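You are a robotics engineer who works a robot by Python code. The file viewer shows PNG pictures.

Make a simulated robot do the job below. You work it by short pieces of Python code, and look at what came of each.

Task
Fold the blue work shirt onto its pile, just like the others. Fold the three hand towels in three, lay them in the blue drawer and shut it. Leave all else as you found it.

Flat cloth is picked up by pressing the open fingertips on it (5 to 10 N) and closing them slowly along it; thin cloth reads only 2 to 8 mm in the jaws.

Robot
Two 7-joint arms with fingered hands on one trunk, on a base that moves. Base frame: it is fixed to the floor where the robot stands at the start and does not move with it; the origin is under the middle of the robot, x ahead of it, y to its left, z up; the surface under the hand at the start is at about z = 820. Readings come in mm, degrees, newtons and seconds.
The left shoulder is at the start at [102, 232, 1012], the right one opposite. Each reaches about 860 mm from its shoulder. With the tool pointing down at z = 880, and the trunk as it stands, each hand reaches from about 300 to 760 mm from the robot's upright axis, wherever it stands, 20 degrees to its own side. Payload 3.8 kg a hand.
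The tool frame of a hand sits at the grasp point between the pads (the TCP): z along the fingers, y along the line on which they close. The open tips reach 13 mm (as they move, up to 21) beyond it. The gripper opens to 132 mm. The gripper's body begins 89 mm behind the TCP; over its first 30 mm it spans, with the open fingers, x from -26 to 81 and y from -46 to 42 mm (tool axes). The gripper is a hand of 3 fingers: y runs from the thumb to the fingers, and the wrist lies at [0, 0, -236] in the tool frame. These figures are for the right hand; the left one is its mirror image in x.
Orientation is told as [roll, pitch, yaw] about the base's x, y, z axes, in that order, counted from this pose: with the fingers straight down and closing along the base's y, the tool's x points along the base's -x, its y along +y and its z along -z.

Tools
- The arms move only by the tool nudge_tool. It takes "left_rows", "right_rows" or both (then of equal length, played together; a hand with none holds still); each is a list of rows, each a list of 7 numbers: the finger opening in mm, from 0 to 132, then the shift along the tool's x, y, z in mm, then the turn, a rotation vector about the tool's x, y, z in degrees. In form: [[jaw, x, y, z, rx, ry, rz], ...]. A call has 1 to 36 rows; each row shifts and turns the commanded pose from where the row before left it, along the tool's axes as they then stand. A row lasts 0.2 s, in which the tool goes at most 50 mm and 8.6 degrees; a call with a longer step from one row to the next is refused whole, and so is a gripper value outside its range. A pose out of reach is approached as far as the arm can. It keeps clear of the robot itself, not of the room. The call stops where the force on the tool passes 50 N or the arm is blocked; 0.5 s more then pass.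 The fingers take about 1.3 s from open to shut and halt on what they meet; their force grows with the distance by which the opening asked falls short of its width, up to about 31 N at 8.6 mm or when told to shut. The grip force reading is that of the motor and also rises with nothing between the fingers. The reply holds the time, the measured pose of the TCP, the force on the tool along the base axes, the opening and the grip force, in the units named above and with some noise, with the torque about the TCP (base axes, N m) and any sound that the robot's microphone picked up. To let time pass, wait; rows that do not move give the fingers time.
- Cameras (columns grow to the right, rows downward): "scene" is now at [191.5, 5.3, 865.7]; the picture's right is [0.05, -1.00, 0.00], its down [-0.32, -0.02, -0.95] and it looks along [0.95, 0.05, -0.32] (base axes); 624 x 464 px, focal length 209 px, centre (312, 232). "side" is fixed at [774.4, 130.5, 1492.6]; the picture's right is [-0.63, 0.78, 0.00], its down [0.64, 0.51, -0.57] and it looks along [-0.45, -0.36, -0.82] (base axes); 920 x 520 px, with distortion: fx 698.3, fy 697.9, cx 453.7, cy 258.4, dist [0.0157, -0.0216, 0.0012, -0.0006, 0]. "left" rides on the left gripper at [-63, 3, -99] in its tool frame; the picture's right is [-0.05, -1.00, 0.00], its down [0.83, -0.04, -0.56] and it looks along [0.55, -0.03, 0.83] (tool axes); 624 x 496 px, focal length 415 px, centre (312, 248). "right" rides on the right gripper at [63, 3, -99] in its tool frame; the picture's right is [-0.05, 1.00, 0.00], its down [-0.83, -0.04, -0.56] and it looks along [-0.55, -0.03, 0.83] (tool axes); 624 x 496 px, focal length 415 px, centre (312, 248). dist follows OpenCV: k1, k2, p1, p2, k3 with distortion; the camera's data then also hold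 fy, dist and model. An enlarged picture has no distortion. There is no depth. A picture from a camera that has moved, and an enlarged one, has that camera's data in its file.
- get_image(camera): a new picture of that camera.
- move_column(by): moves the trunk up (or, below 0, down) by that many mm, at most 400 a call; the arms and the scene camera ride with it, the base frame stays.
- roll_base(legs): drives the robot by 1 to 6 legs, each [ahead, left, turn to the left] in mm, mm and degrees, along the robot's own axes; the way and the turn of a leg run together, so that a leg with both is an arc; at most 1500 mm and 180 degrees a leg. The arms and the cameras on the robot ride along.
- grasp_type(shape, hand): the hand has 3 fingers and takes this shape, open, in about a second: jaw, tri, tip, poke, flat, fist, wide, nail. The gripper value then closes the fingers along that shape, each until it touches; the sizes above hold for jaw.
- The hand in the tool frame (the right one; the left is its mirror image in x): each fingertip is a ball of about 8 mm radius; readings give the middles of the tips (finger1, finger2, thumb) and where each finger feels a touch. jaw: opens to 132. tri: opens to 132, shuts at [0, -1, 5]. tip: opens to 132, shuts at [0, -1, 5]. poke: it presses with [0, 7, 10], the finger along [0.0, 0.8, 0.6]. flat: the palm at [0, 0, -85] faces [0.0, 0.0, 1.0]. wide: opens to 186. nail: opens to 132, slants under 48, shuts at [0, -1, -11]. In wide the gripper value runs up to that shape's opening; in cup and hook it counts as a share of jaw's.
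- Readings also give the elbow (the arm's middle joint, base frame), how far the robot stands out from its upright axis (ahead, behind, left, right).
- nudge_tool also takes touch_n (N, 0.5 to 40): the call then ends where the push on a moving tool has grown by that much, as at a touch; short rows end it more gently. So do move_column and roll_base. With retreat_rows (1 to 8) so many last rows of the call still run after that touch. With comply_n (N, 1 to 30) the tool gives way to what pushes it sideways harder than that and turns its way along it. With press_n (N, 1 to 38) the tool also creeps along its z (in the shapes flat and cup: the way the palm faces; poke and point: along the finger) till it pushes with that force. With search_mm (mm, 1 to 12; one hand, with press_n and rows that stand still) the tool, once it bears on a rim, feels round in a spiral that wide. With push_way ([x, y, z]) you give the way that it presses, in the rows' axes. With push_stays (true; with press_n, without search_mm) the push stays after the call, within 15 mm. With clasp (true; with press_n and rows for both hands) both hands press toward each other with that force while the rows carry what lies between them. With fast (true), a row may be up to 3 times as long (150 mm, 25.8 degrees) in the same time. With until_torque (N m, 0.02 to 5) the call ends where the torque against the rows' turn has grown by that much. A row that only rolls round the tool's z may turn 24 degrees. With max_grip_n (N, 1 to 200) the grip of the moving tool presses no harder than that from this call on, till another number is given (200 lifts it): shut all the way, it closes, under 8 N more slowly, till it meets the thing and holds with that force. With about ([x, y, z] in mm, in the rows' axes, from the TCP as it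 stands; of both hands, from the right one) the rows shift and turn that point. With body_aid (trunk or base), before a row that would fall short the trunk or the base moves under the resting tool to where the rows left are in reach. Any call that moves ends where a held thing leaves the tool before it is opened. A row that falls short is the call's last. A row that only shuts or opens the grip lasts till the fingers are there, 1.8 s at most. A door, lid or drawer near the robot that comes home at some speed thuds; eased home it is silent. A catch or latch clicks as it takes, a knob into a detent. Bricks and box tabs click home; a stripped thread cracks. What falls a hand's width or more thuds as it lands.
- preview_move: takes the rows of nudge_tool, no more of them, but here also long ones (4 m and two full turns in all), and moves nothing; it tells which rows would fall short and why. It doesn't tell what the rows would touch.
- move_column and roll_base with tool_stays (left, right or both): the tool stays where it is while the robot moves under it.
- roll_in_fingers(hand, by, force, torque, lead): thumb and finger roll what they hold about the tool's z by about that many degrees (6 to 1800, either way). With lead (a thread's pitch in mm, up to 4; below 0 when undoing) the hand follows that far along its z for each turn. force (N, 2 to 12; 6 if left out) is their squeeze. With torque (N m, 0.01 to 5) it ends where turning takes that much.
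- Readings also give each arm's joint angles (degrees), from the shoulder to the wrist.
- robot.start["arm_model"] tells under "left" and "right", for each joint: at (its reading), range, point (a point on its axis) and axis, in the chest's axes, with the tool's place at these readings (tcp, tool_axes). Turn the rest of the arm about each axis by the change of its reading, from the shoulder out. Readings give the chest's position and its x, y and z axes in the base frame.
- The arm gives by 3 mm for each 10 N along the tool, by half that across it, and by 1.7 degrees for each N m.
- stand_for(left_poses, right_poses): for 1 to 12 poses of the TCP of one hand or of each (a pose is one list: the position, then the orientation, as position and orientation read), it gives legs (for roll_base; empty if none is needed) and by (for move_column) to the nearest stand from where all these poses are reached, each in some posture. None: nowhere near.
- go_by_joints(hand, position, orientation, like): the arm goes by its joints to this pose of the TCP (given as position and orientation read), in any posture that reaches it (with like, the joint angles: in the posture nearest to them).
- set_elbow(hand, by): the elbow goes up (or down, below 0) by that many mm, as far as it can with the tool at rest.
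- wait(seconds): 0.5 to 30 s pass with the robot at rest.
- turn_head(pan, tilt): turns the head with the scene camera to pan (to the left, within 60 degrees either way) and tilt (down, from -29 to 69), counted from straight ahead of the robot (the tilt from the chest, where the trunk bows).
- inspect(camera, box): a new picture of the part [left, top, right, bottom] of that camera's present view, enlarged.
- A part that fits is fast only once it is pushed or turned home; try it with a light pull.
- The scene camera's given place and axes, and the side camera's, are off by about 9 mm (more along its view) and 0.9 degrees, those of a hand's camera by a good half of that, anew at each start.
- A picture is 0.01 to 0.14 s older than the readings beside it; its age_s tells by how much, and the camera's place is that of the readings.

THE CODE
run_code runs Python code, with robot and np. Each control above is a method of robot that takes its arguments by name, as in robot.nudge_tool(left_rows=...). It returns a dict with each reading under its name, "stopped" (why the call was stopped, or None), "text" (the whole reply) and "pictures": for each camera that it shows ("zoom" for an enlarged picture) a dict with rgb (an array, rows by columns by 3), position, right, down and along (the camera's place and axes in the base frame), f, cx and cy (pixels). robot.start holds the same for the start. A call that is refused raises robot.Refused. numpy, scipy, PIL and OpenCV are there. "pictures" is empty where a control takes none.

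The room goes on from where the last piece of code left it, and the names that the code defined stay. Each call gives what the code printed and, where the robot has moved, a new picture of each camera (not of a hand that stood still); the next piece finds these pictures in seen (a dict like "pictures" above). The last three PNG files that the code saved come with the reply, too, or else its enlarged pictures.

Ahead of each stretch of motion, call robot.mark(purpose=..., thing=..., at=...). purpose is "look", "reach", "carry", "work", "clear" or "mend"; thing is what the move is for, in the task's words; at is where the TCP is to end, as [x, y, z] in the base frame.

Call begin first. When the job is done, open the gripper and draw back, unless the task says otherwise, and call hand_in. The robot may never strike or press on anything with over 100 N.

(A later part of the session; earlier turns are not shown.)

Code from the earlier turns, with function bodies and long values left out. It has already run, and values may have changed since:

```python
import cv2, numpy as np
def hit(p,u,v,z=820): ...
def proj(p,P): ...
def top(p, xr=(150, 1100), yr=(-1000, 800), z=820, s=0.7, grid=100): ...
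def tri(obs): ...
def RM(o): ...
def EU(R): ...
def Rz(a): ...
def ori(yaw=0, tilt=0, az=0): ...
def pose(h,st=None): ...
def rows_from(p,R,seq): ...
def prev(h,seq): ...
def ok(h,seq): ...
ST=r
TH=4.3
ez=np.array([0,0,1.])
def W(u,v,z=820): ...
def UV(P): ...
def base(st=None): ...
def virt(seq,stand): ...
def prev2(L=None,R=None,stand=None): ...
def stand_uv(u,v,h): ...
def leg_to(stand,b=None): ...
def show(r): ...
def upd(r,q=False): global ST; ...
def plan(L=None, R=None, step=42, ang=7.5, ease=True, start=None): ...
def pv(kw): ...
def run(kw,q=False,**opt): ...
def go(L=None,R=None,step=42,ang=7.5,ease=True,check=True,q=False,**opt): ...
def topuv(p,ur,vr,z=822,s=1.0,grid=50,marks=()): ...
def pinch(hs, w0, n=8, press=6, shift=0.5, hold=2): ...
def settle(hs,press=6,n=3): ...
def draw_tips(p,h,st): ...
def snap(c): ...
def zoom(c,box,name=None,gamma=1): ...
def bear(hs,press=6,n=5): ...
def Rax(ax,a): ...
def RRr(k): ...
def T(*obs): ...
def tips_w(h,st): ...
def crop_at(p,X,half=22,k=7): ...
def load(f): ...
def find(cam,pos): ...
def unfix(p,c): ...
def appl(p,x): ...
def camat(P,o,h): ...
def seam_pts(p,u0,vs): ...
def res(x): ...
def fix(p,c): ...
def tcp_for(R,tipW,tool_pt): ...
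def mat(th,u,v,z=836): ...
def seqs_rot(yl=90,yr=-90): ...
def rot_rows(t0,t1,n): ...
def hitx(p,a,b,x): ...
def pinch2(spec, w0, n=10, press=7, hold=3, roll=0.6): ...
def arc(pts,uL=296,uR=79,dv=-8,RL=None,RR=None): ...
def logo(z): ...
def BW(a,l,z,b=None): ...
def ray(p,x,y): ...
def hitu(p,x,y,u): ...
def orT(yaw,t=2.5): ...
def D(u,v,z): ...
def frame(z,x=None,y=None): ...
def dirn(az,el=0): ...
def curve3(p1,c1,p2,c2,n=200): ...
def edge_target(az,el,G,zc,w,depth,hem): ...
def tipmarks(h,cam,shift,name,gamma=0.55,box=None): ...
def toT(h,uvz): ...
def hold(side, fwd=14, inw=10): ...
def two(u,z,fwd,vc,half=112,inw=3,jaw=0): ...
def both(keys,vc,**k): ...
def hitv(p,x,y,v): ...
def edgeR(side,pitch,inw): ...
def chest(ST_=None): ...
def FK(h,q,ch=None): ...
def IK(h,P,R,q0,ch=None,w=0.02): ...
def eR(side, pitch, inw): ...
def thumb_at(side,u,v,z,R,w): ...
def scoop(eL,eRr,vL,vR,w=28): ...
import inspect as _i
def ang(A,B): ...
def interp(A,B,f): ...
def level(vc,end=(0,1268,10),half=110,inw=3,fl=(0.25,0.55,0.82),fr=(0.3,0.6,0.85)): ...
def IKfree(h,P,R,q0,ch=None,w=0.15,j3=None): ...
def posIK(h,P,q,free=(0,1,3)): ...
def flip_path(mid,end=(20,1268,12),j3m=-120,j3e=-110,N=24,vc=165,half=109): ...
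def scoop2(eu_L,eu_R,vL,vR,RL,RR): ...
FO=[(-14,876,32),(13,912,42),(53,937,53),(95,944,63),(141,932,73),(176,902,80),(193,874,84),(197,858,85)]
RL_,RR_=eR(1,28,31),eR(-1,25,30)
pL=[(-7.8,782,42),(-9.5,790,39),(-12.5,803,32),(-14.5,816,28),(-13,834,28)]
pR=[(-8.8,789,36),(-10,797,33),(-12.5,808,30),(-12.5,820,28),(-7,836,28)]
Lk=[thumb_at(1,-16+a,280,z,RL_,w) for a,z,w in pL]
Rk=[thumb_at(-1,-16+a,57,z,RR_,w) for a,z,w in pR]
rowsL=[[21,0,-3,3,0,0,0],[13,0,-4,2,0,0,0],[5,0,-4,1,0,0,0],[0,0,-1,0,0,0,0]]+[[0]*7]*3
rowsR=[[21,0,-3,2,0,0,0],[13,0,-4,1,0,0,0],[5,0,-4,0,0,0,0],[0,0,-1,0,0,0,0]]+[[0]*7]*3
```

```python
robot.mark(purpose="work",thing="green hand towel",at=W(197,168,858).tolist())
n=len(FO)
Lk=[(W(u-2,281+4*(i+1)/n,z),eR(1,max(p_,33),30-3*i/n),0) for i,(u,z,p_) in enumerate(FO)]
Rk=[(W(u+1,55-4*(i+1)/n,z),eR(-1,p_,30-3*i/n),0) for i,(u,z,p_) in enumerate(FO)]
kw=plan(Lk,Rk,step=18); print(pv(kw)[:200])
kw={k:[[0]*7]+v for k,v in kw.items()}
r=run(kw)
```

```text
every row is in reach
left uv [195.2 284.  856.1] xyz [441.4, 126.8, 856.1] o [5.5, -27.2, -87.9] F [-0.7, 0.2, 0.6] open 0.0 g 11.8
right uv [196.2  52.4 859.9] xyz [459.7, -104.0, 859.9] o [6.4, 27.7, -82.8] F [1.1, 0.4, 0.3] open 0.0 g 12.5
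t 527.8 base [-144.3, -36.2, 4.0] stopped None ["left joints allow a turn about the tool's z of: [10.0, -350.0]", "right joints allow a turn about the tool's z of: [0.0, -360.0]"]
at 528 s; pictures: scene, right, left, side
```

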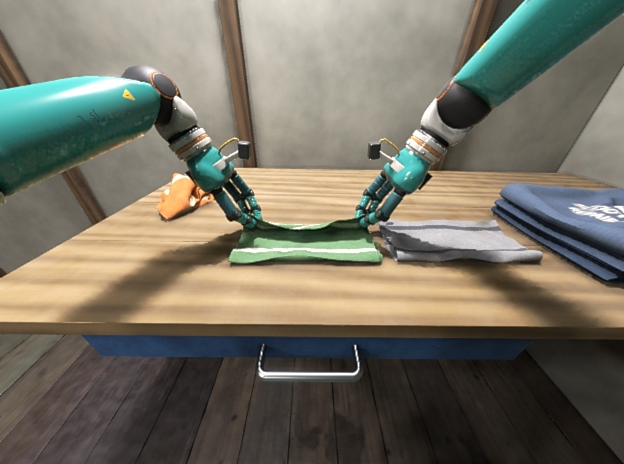

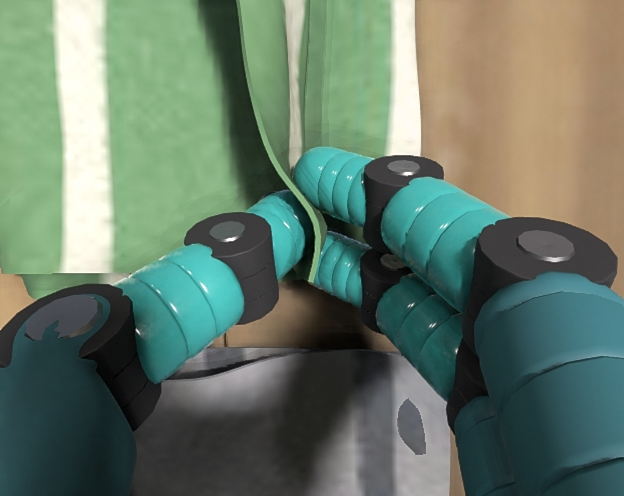

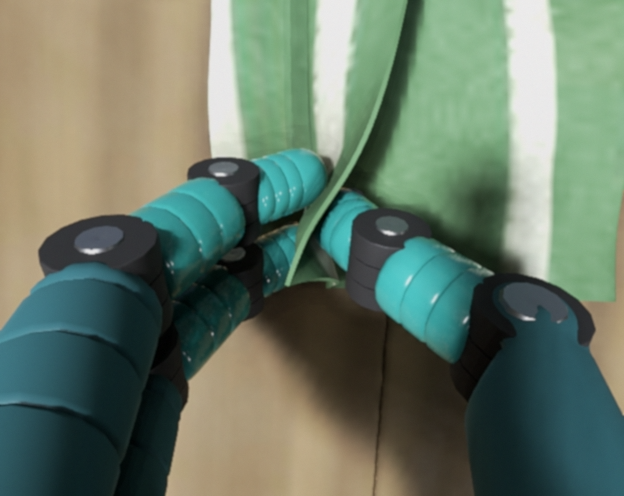

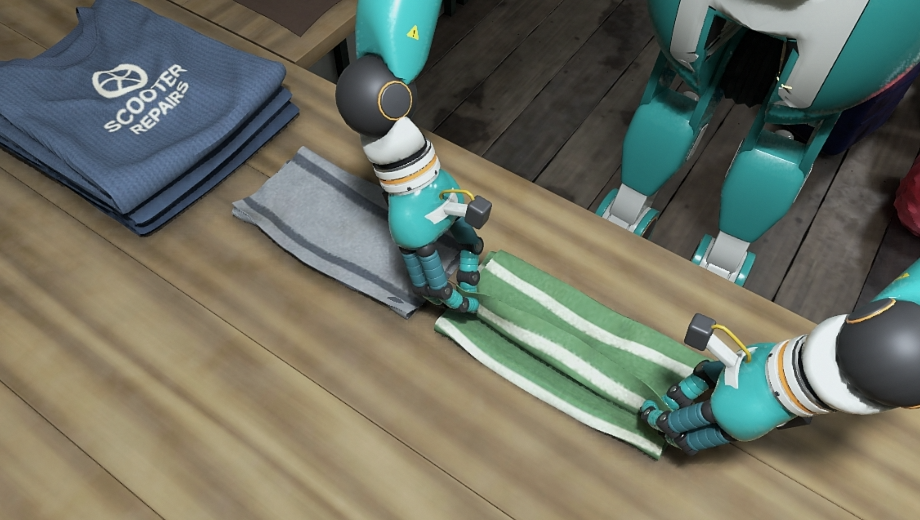

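```python
ps=snap('side'); im=topuv(ps,(40,300),(-20,350),z=828,s=2.2); im.save('a.png')
zc=zoom('scene',[210,190,400,280],'b.png')
print(ST['right_joint angles'],ST['left_joint angles'])
for p_,i_ in [(90,26),(95,27),(100,28),(100,34)]:
    print(p_,i_,pv(plan([(W(211,288,851),eR(1,p_,i_),0)],[(W(211,47,851),eR(-1,p_,i_),0)],step=8))[:200])
```

```text
[107.1, 30.2, -147.0, 59.1, 15.5, 42.3, 163.3] [58.3, 21.7, -15.1, 58.2, -123.2, 89.9, -160.3]
90 26 every row is in reach
95 27 right hand would fall short: row 3 (row 3: joint 3, 7 at its end (1 is at the shoulder); short by 4.0 mm and 2.0 degrees; another posture of the arm reaches the last pose; with body_aid the robot look
100 28 left hand would fall short: row 3 (row 3: joint 7 at its end (1 is at the shoulder); short by 5.0 mm and 4.0 degrees; the last pose is in reach with the trunk moved by -100.0 mm; with body_aid the rob
100 34 left hand would fall short: row 3 (row 3: joint 7 at its end (1 is at the shoulder); short by 6.0 mm and 5.0 degrees; the last pose is in reach with the trunk moved by -100.0 mm; with body_aid the rob
at 532 s; pictures: scene, side, a.png, b.png
```

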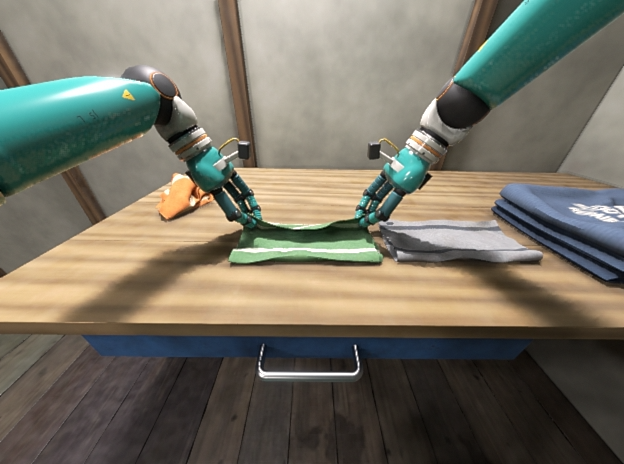

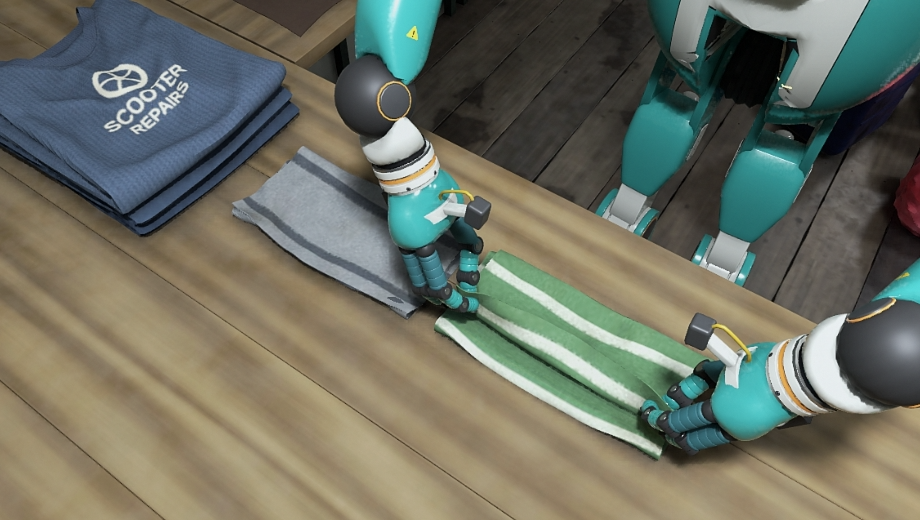

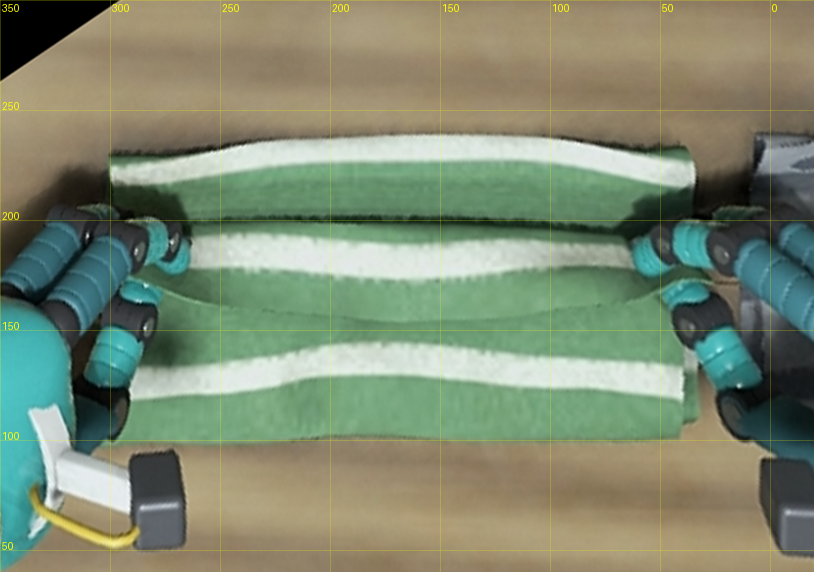

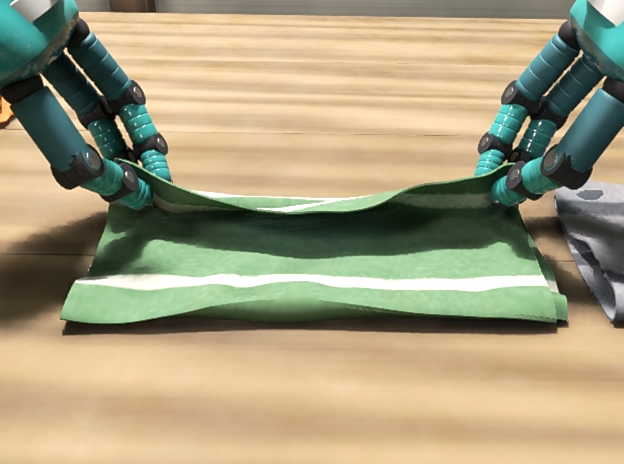

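```python
r=go([(W(215,288,852),eR(1,90,26),0)],[(W(215,47.5,852),eR(-1,90,26),0)],step=6)
zc=zoom('scene',[210,190,400,280],'b.png')
```

```text
left uv [216.6 287.6 853.5] xyz [462.4, 132.0, 853.5] o [0.3, -25.7, -86.0] F [-0.5, -3.0, -0.3] open 0.0 g 12.3
right uv [215.1  46.8 851.7] xyz [479.0, -108.2, 851.7] o [-0.2, 26.0, -85.6] F [-0.3, 2.5, 0.0] open 0.0 g 11.8
t 537.6 base [-144.3, -36.2, 4.0] stopped None ["left joints allow a turn about the tool's z of: [0.0, -350.0]", "right joints allow a turn about the tool's z of: [0.0, -360.0]"]
at 538 s; pictures: scene, right, left, side, b.png
```

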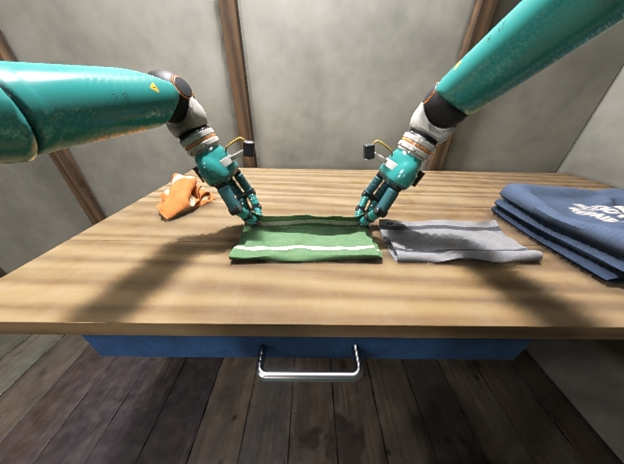

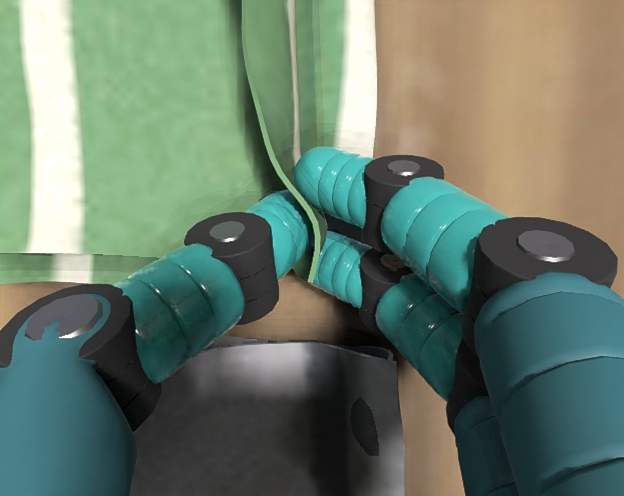

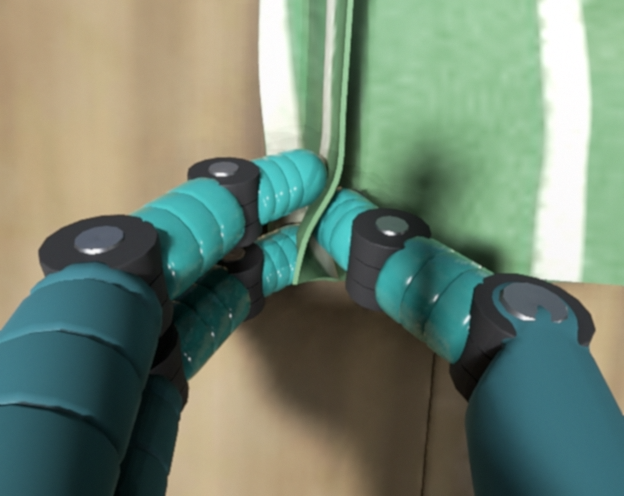

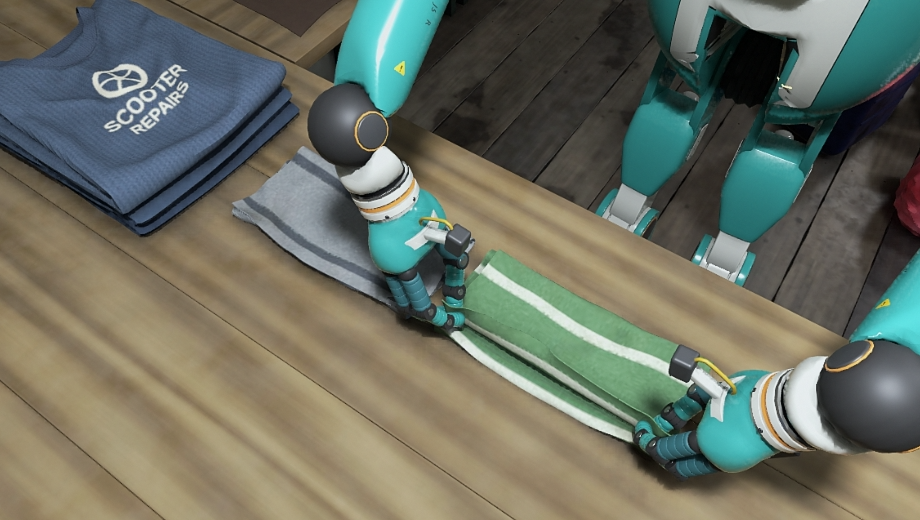

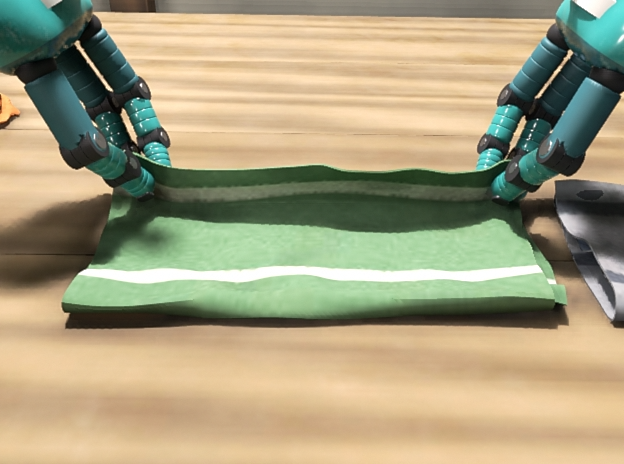

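```python
robot.mark(purpose="clear",thing="green hand towel",at=W(235,168,930).tolist())
rel=[[10,0,3,0,0,0,0],[22,0,6,0,0,0,0],[28,0,7,0,0,0,0],[28,0,6,0,0,0,0]]
kw={'left_rows':rel,'right_rows':rel}; print(pv(kw)[:150])
r=run(kw,q=True)
r=go([(W(243,296,868),eR(1,86,26),28),(W(225,320,940),eR(1,74,24),28)],[(W(243,42,868),eR(-1,86,26),28),(W(225,40,940),eR(-1,74,24),28)],step=22)
ps=snap('side'); im=topuv(ps,(40,300),(-20,350),z=828,s=2.2); im.save('a.png')
zc=zoom('scene',[210,190,400,280],'b.png')
```

```text
left hand would fall short: row 3, 4 (row 3: joint 7 at its end (1 is at the shoulder); short by 4.0 mm and 0.0 degrees; the last pose is in reach wit
left uv [225.4 318.9 941.3] xyz [468.9, 163.9, 941.3] o [17.5, -23.1, -92.7] F [-0.2, -0.7, -0.6] open 28.6 g 0.1
right uv [225.   40.7 939.1] xyz [489.3, -113.5, 939.1] o [17.5, 23.1, -78.9] F [0.7, -0.5, 0.2] open 28.7 g 0.0
t 541.1 base [-144.2, -36.2, 4.0] stopped None ["left joints allow a turn about the tool's z of: [20.0, -350.0]", "right joints allow a turn about the tool's z of: [0.0, -360.0]"]
at 541 s; pictures: scene, right, left, side, a.png, b.png
```

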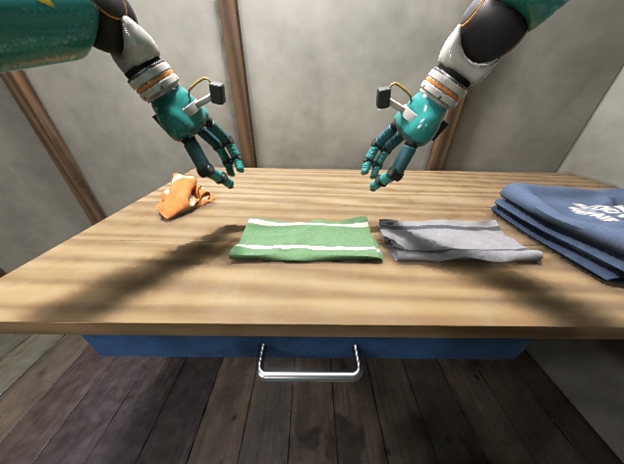

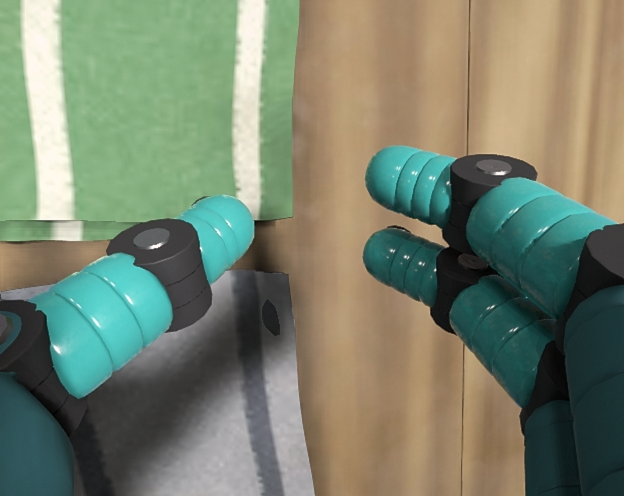

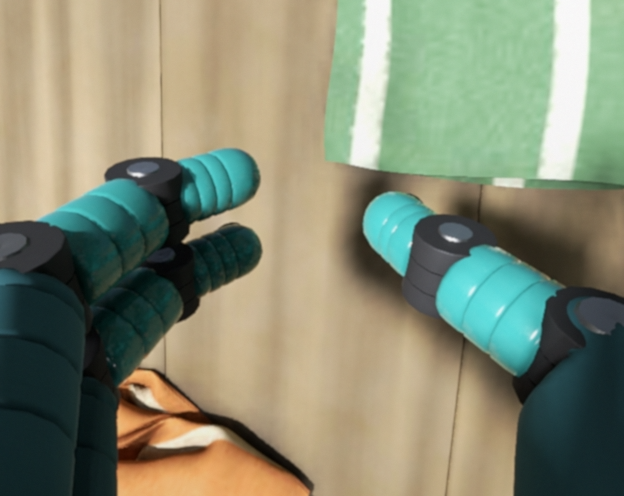

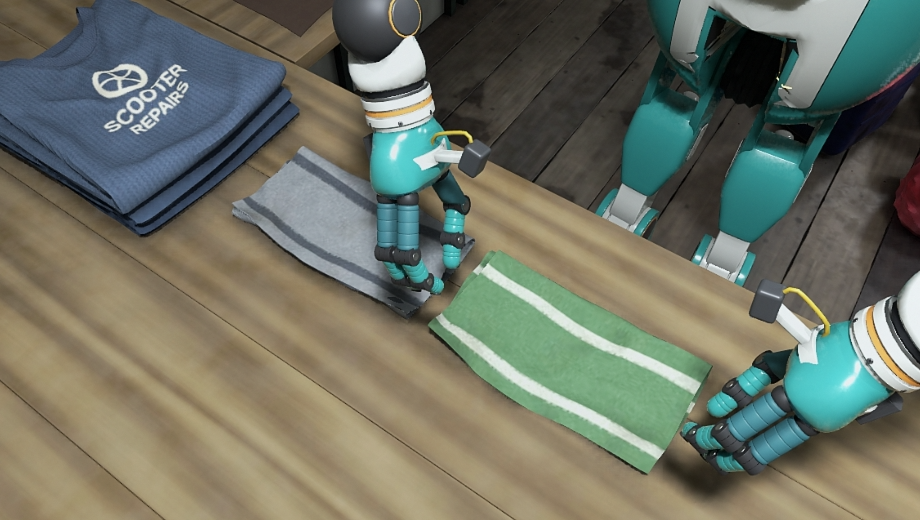

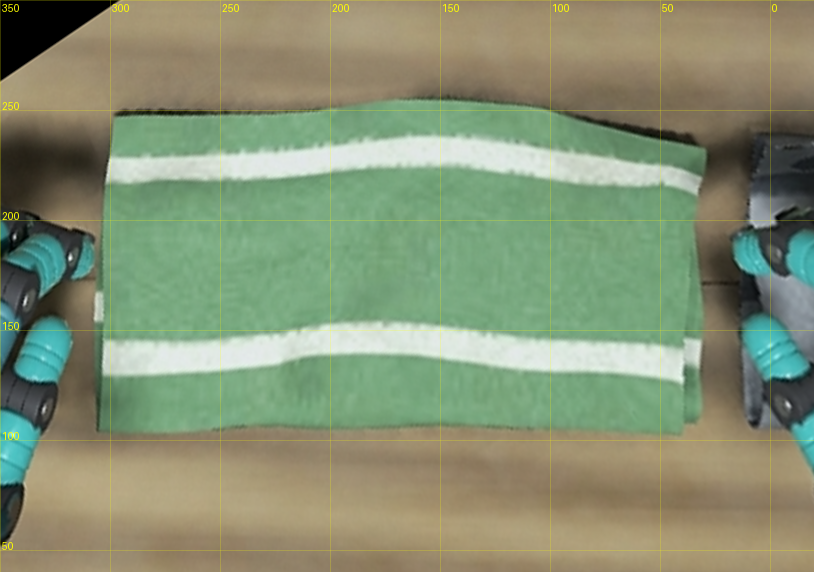

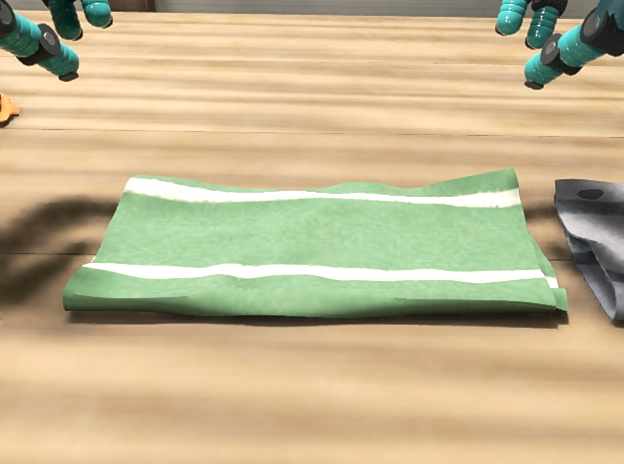

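```python
zc=zoom('scene',[140,160,235,230],'a.png'); pl=snap('left')
zl=zoom('left',[90,340,340,496],'b.png')
print(ST['right_joint angles'],ST['left_joint angles'])
print([UV(hit(zc,x,y,822)).round() for x,y in [(130,385),(490,270),(300,120)]])
```

```text
[116.3, 37.5, -142.4, 68.3, 0.9, 33.6, 171.2] [65.2, 38.7, -33.3, 68.5, -107.2, 79.9, -153.6]
[array([274., 544., 822.]), array([377., 447., 822.]), array([594., 641., 822.])]
at 541 s; pictures: a.png, b.png
```

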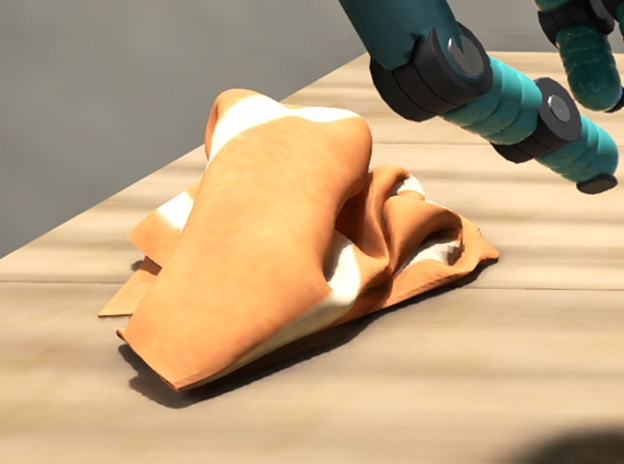

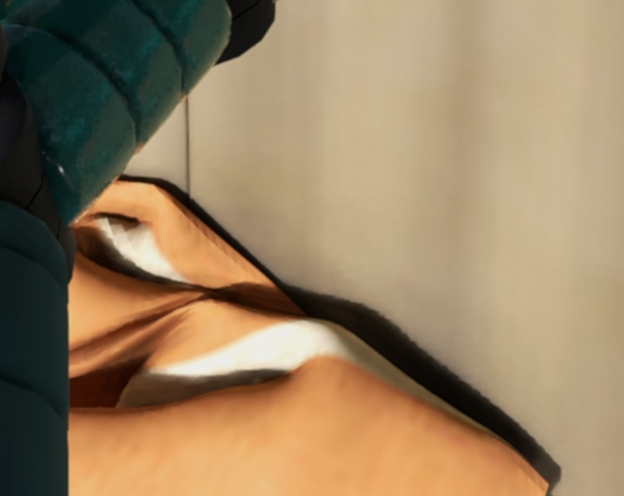

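```python
ps=snap('side')
zs=zoom('side',[660,0,920,330],'a.png',gamma=0.6)
for x,y,z in [(850,155,0),(900,120,0),(900,235,0),(897,195,0),(897,195,100),(897,195,300),(722,275,0),(625,225,0)]: print((x,y,z),UV(hit(ps,x,y,z)).round())
print(ST['stands out'],ST['robot x, y, heading'])
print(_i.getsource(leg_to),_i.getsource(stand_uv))
```

```text
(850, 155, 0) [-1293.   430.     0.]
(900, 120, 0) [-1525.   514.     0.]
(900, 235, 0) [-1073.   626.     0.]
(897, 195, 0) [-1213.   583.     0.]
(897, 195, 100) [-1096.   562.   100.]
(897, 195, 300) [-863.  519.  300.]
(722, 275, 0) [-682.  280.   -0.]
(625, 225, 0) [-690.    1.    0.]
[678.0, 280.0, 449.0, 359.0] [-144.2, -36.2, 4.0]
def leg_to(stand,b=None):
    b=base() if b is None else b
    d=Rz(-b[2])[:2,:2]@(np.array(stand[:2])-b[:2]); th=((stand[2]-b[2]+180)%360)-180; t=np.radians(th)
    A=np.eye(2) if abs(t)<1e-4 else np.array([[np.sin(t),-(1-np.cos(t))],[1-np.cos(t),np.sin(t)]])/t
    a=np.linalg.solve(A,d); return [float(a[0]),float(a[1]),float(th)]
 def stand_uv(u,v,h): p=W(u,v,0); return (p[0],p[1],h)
at 541 s; pictures: a.png
```

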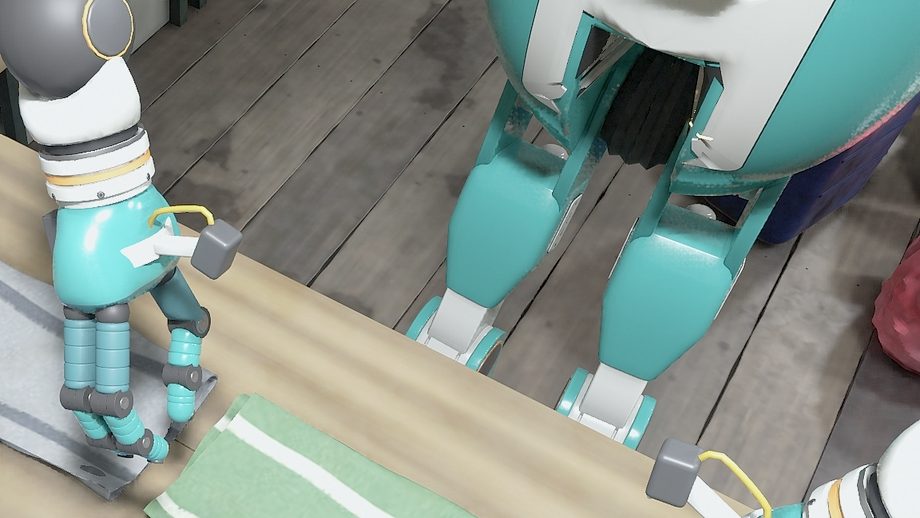

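```python
zc0=zc0_=zoom('scene',[140,160,235,230],'x.png')
robot.mark(purpose="reach",thing="orange hand towel",at=W(285,624,941).tolist())
r=upd(robot.roll_base(legs=[leg_to(stand_uv(-345,470,TH))]))
zc=zoom('scene',[215,150,345,250],'a.png')
```

```text
left uv [279.2 627.  939.2] xyz [499.4, 475.2, 939.2] o [17.4, -23.1, -92.4] F [-0.5, 0.3, 0.2] open 28.6 g 0.1
right uv [280.5 346.9 939.1] xyz [521.7, 196.0, 939.1] o [17.4, 23.0, -78.5] F [-0.7, -1.0, 1.4] open 28.7 g 0.1
t 544.7 base [-113.9, 272.1, 4.9] stopped None []
at 545 s; pictures: scene, right, left, side, x.png, a.png
```

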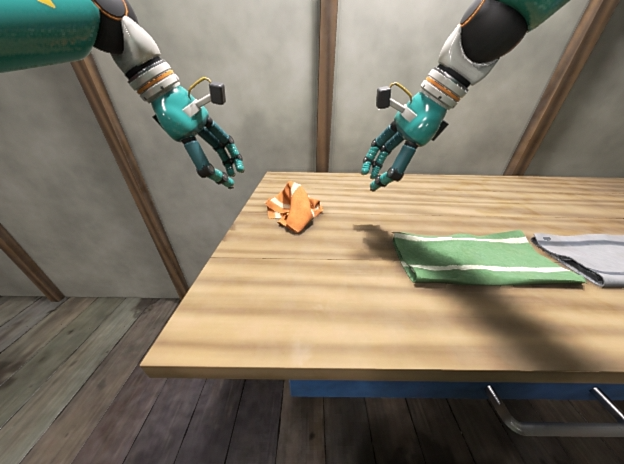

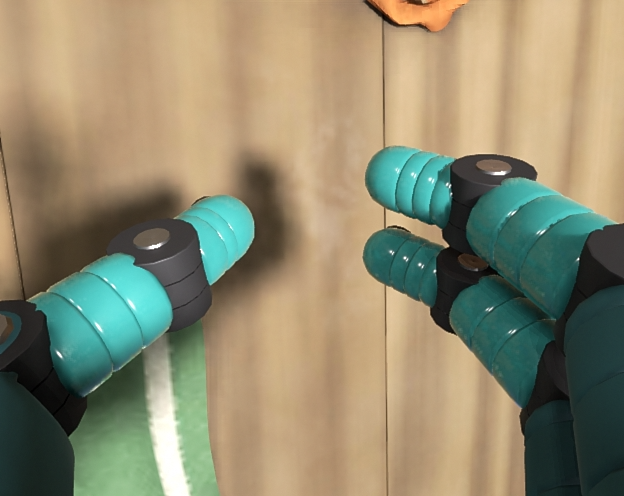

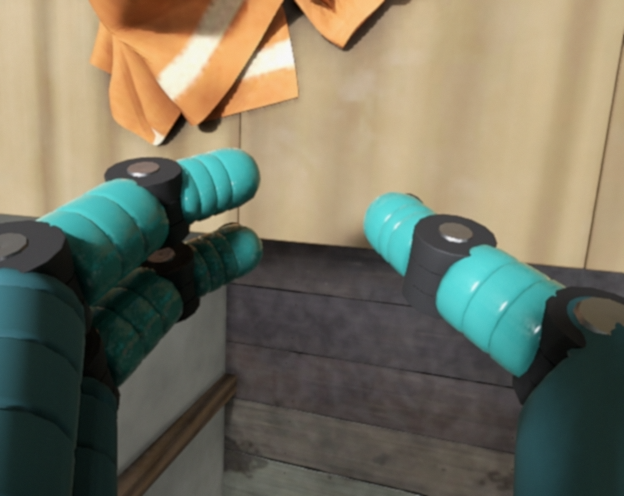

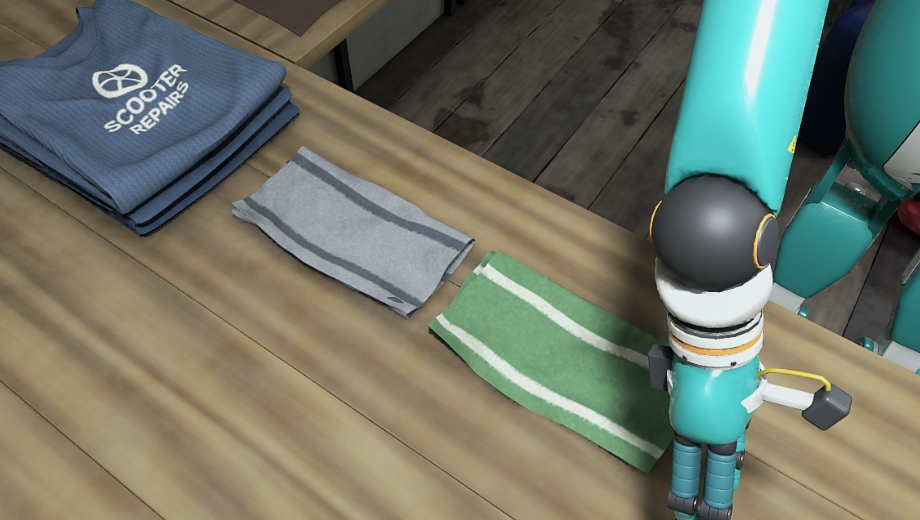

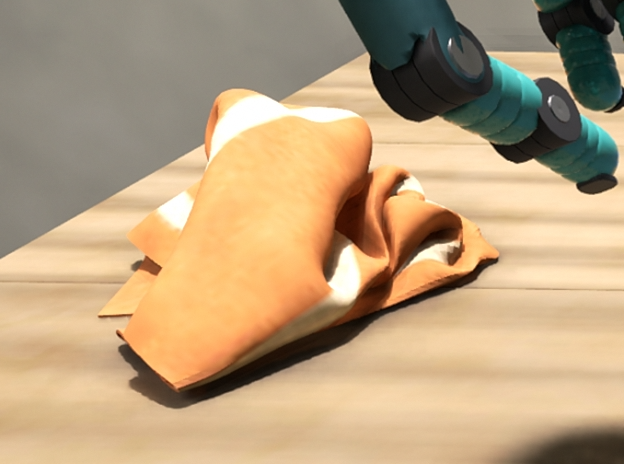

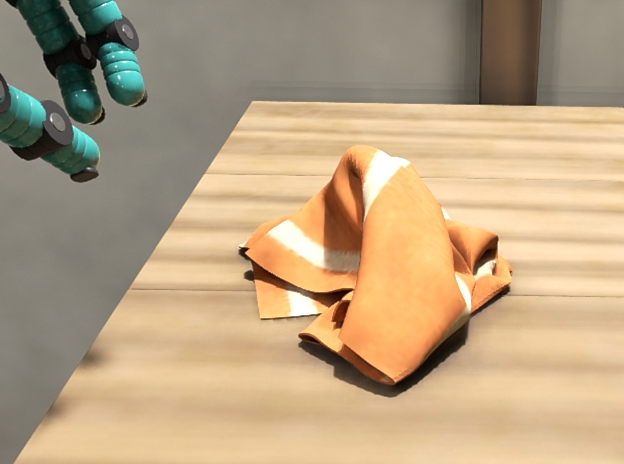

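```python
zc=zoom('scene',[258,178,326,238],'a.png'); zl=zoom('left',[70,0,390,170],'b.png',gamma=1.2)
pc=snap('scene')
print([UV(hit(pc,x,y,820)).round() for x,y in [(140,367),(267,172),(400,372)]])
```

```text
[array([-18., 663., 820.]), array([716., 654., 820.]), array([-25., 376., 820.])]
at 545 s; pictures: a.png, b.png
```

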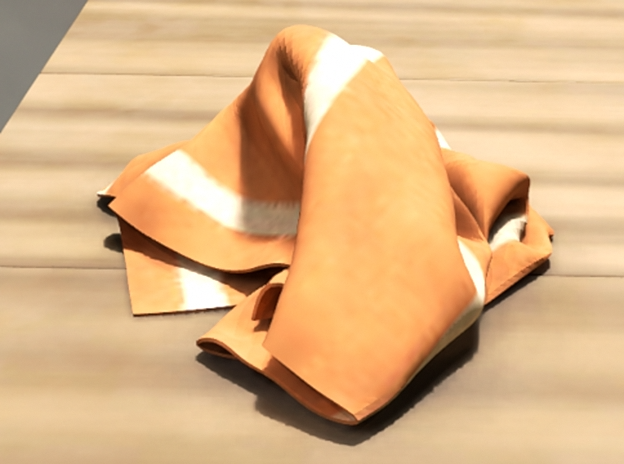

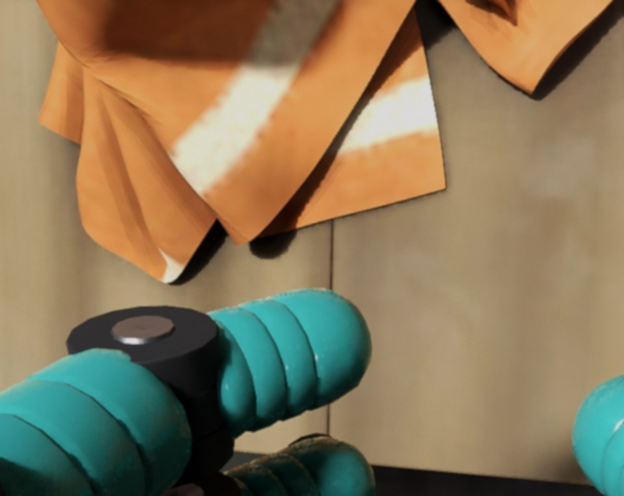

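```python
print('A',T((zc,108,205),(zl,240,244)),T((zc,108,205),(zc0,127,237)),T((zl,240,244),(zc0,127,237)))
print('B',T((zc,132,315),(zl,445,190)),T((zc,132,315),(zc0,98,315)),UV(hit(zl,445,190,822)))
print('A stripe',T((zc,147,172),(zl,203,194)),T((zc,178,150),(zl,172,152)))
print('A hem',curve3(zl,[(270,218),(300,186),(330,145),(365,88),(410,10)],zc,[(108,205),(140,230),(180,255),(220,271),(250,269),(290,265)]))
print('B hem',[UV(hit(zl,x,y,822)).round() for x,y in [(445,190),(350,213),(270,234)]],'long',[UV(hit(zl,x,y,822)).round() for x,y in [(437,125),(420,30)]])
print('E',T((zc,98,193),(zl,168,283)),'F',T((zc,198,343),(zl,535,95)))
```

```text
A (array([375.5, 591.6, 834.6]), array([2.7, 2.7])) (array([361.3, 590. , 843.3]), array([3., 3.])) (array([368.7, 591.9, 845.1]), array([2.3, 2.3]))
B (array([318.5, 574.8, 822.7]), array([2.7, 2.7])) (array([307.9, 574. , 831.4]), array([3.7, 3.7])) [319.9 572.1 822. ]
A stripe (array([381.9, 578.8, 843.7]), array([1.9, 1.9])) (array([387.7, 568.7, 849.1]), array([1.7, 1.7]))
A hem [[375.4 579.7 820.2   0. ]
 [366.1 570.3 819.2   0. ]
 [356.6 558.8 819.    0. ]
 [343.8 545.2 824.1   0.1]
 [327.7 529.3 833.6   0. ]]
B hem [array([320., 572., 822.]), array([349., 578., 822.]), array([374., 585., 822.])] long [array([323., 555., 822.]), array([329., 530., 822.])]
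E (array([406.2, 602.3, 825.2]), array([2.5, 2.5])) F (array([294. , 550.8, 825.9]), array([2., 2.]))
at 545 s; pictures: none, as the robot has not moved
```

```python
def pit(az,pitch):  # thumb below, fingers above, pointing along az and pitched down
    return frame(dirn(az,-pitch),y=dirn(az,90-pitch))
Pl,Rl0=pose('left')
# thumb knuckle in the tool frame
pl=snap('left'); o,d=pl['position'],None
dvec=pl['along']+pl['right']*(455-pl['cx'])/pl['f']+pl['down']*(232-pl['cy'])/pl['f']
ot=Rl0.T@(o-Pl); dt=Rl0.T@dvec
for xx in (-9,-11,-13): print('knuckle',(ot+dt*(xx-ot[0])/dt[0]).round(1))
qL=np.array(ST['left_joint angles'],float)
for az,p_ in [(-60,52),(-50,52),(-70,52),(-50,48)]:
    R=pit(az,p_); G=thumb_at(1,377,573,836,R,36)
    q,e=IK('left',G[0],R,np.array([95,30,-100,40,80,-45,0.]))
    print(az,p_,q.round(),round(e,1))
print(ST['chest position'],ST['trunk travel left (down, up)'])
```

```text
knuckle [ -9.  -33.6 -18.1]
knuckle [-11.  -32.1 -21.4]
knuckle [-13.  -30.7 -24.8]
-60 52 [ 83.  18. -76.  11. 127. -53. -67.] 27.2
-50 52 [ 83.  17. -74.  11. 120. -48. -55.] 13.4
-70 52 [ 83.  18. -78.  11. 131. -57. -76.] 42.3
-50 48 [ 81.  17. -69.  11. 120. -47. -60.] 7.5
[-130.9, 271.5, 1182.7] [-481.0, 0.0]
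at 545 s; pictures: none, as the robot has not moved
```

```python
zl1=zl; zc1=zc
robot.mark(purpose="reach",thing="orange hand towel",at=W(354,627,939).tolist())
r=upd(robot.roll_base(legs=[leg_to(stand_uv(-272,472,TH))]))
zl=zoom('left',[170,0,470,200],'b.png',gamma=1.2)
zc=zoom('scene',[250,190,330,256],'a.png')
```

```text
left uv [355.4 622.9 940.8] xyz [575.7, 476.8, 940.8] o [17.5, -23.1, -93.1] F [-0.3, 0.6, 0.3] open 28.4 g 0.0
right uv [352.8 340.7 939.8] xyz [594.3, 195.2, 939.8] o [17.4, 23.1, -79.2] F [-0.6, 0.3, 0.3] open 28.7 g 0.0
t 546.4 base [-36.0, 281.8, 3.9] stopped None []
at 546 s; pictures: scene, right, left, side, b.png, a.png
```

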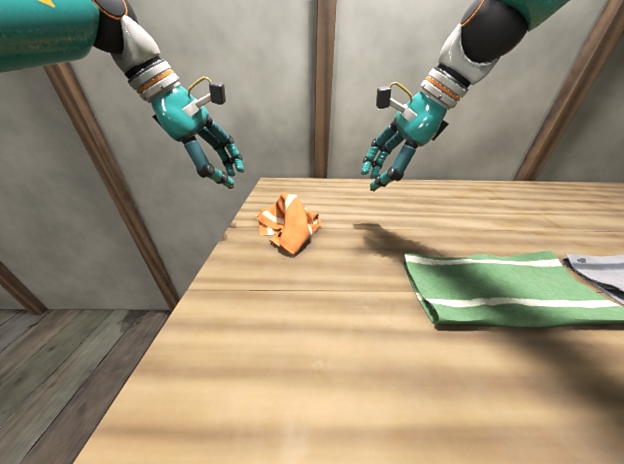

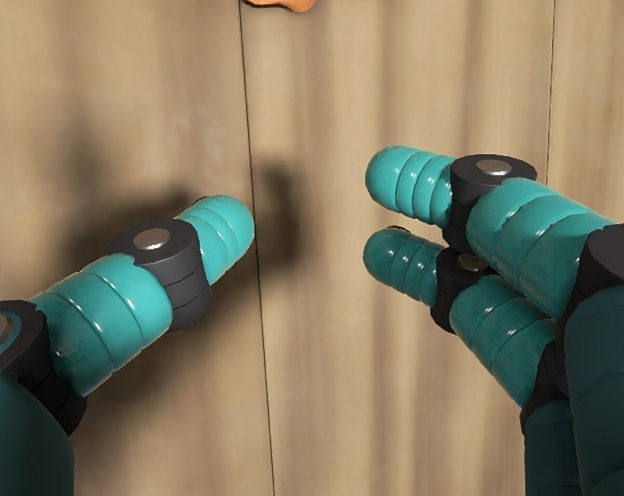

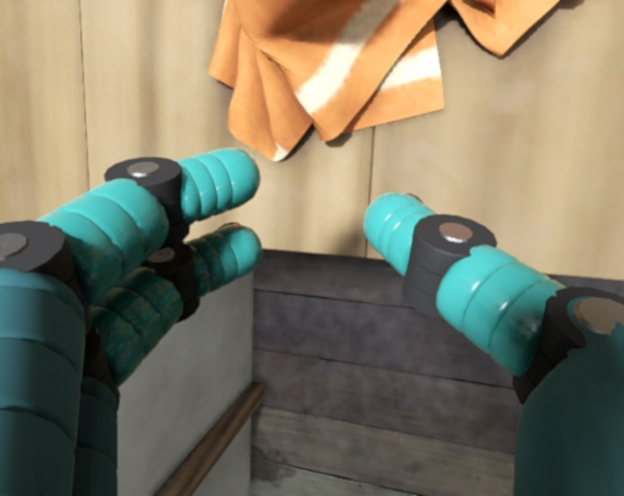

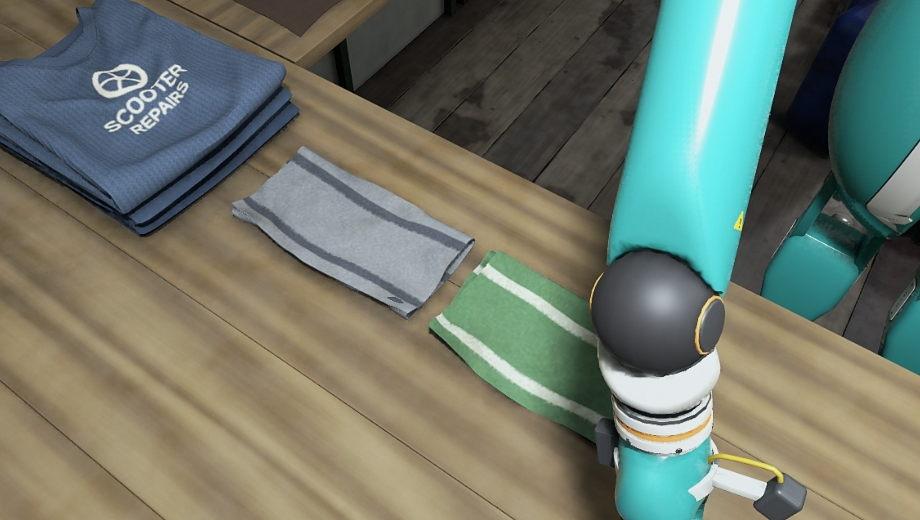

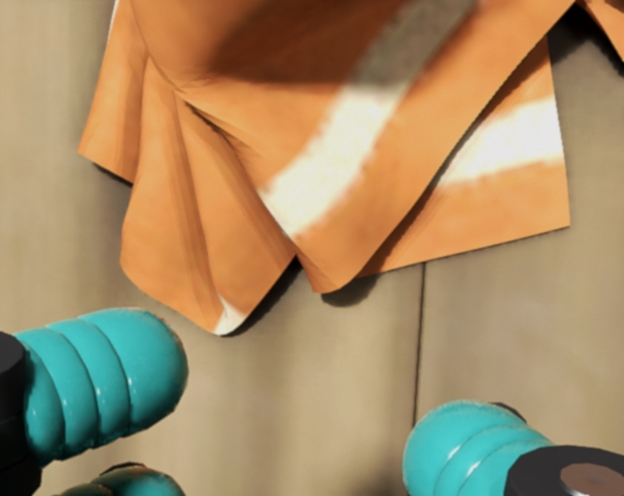

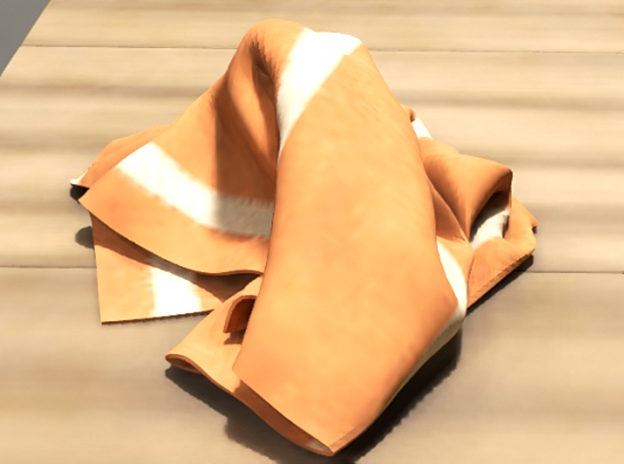

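```python
print('B',T((zl,570,226),(zl1,445,190)),T((zl,570,226),(zc,101,323)),UV(hit(zl,570,226,822)))
print('A',T((zl,319,294),(zl1,240,244)),T((zl,319,294),(zc,78,200)))
print('A stripe',T((zl,291,238),(zl1,203,194)),T((zl,291,238),(zc,116,166)),T((zl,257,192),(zl1,172,152)),T((zl,257,192),(zc,152,142)))
print('hem',curve3(zl1,[(270,218),(300,186),(330,145),(365,88)],zl,[(319,294),(345,287),(370,262),(405,222),(440,175),(490,105),(545,35)]))
print('hem2',curve3(zc,[(100,222),(130,242),(170,262),(200,272)],zl,[(319,294),(345,287),(370,262),(405,222),(440,175),(490,105),(545,35)]))
print('E',T((zl,222,335),(zl1,168,283)),T((zl,222,335),(zc,70,182)))
print('B hem',[UV(hit(zl,x,y,822)).round() for x,y in [(570,226),(450,256),(362,277)]])
```

```text
B (array([319. , 571.7, 824.9]), array([1., 1.])) (array([317.7, 573.7, 823.5]), array([3.4, 3.4])) [318.8 570.2 822. ]
A (array([378.6, 588.4, 832. ]), array([0.5, 0.5])) (array([376.5, 591.3, 834.4]), array([3.5, 3.5]))
A stripe (array([383.2, 576.5, 843.5]), array([0.5, 0.5])) (array([381.7, 578.8, 844.2]), array([3., 3.])) (array([391.2, 566.1, 845.6]), array([0.3, 0.3])) (array([389.3, 568.4, 848.9]), array([2.1, 2.1]))
hem [[366.8 582.1 836.    0. ]
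 [359.5 572.8 832.3   0. ]
 [351.6 561.4 830.    0. ]
 [341.4 546.9 830.2   0. ]]
hem2 [[373.7 586.9 826.6   1.1]
 [366.  577.1 822.6   0. ]
 [354.2 562.  821.6   0. ]
 [346.2 550.9 822.5   0. ]]
E (array([405.8, 599.3, 827.7]), array([0.9, 0.9])) (array([404.8, 601.5, 826.3]), array([3.4, 3.4]))
B hem [array([319., 570., 822.]), array([347., 577., 822.]), array([370., 583., 822.])]
at 546 s; pictures: none, as the robot has not moved
```

```python
RB=orT(14,10)
Lk=[(W(345,615,915),interp(pose('left')[1],RB,0.55),36),thumb_at(1,329,566,868,RB,40),thumb_at(1,330.5,561,836,RB,40)]
robot.mark(purpose="reach",thing="orange hand towel, corner",at=Lk[-1][0].tolist())
r=go(L=Lk,step=26)
print([UV(t).round(1) for t in tips_w('left',ST)],ST['left_joint angles'])
```

```text
left uv [325.5 585.3 844. ] xyz [548.7, 437.1, 844.0] o [9.8, 0.0, 18.4] F [-0.3, 0.0, 0.7] open 38.8 g 0.1
right uv [355.1 341.  939.6] xyz [596.5, 195.7, 939.6] o [17.4, 23.1, -79.2] F [-0.3, 0.0, 0.2] open 28.7 g 0.1
t 550.2 base [-35.8, 281.8, 3.9] stopped None ["left joints allow a turn about the tool's z of: [120.0, -220.0]"]
[array([329.7, 614.9, 843.7]), array([306.8, 609.6, 843.8]), array([332.3, 558.4, 835.2])] [78.8, 11.1, -41.0, 30.9, -135.0, 95.4, -47.6]
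at 550 s; pictures: scene, left, side
```

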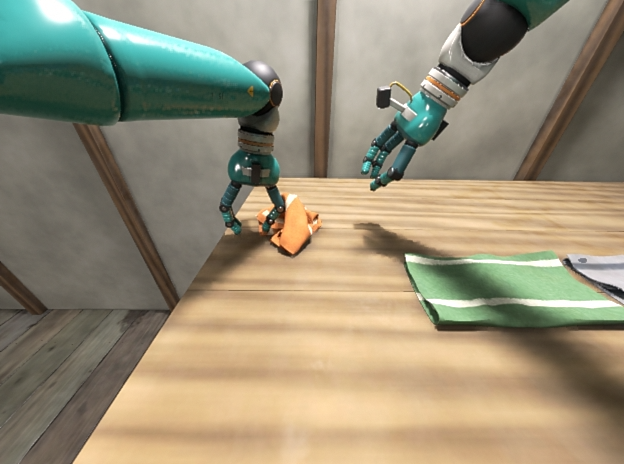

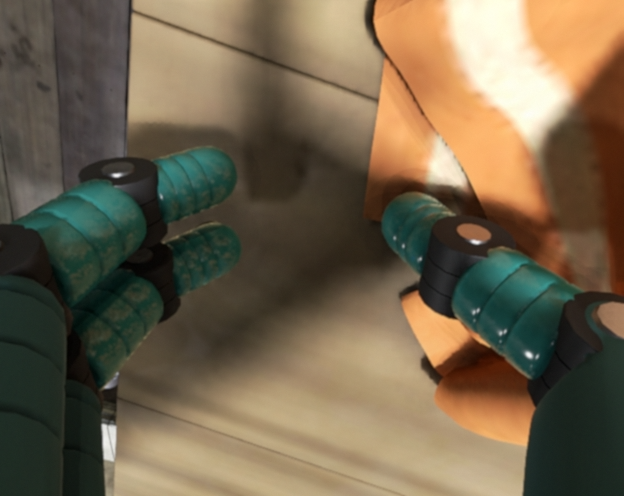

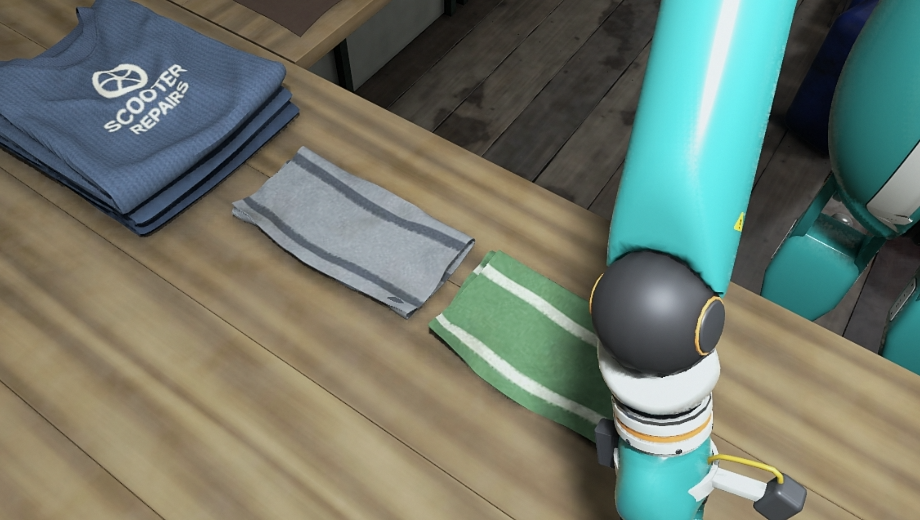

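```python
R=pose('left')[1]; d=R.T@dirn(150,0)
robot.mark(purpose="work",thing="orange hand towel, corner",at=(pose('left')[0]+55*dirn(150,0)).tolist())
kw={'left_rows':[[40,0,0,0,0,0,0]]*4+[[40,*(d*s).tolist(),0,0,0] for s in (4,8,10,10,10,8,5)]}
r=run(kw,press_n=4,push_way=(R.T@(-ez)).tolist())
print([UV(t).round(1) for t in tips_w('left',ST)])
zc=zoom('scene',[215,185,335,275],'a.png',gamma=0.8); pl=snap('left')
topuv(pl,(230,400),(500,660),z=822,s=4,grid=20).save('b.png')
```

```text
left uv [277.  613.3 840.1] xyz [498.2, 461.3, 840.1] o [9.9, -0.1, 18.3] F [0.5, -0.4, 3.5] open 41.6 g 0.0
right uv [355.  340.9 939.5] xyz [596.4, 195.6, 939.5] o [17.4, 23.1, -79.2] F [0.5, -0.8, 0.4] open 28.7 g 0.0
t 552.9 base [-35.8, 281.8, 3.9] stopped None ["left joints allow a turn about the tool's z of: [140.0, -220.0]"]
[array([281.2, 642.8, 839.9]), array([258.3, 637.5, 839.9]), array([283.7, 584.6, 831.3])]
at 553 s; pictures: scene, left, side, a.png, b.png
```

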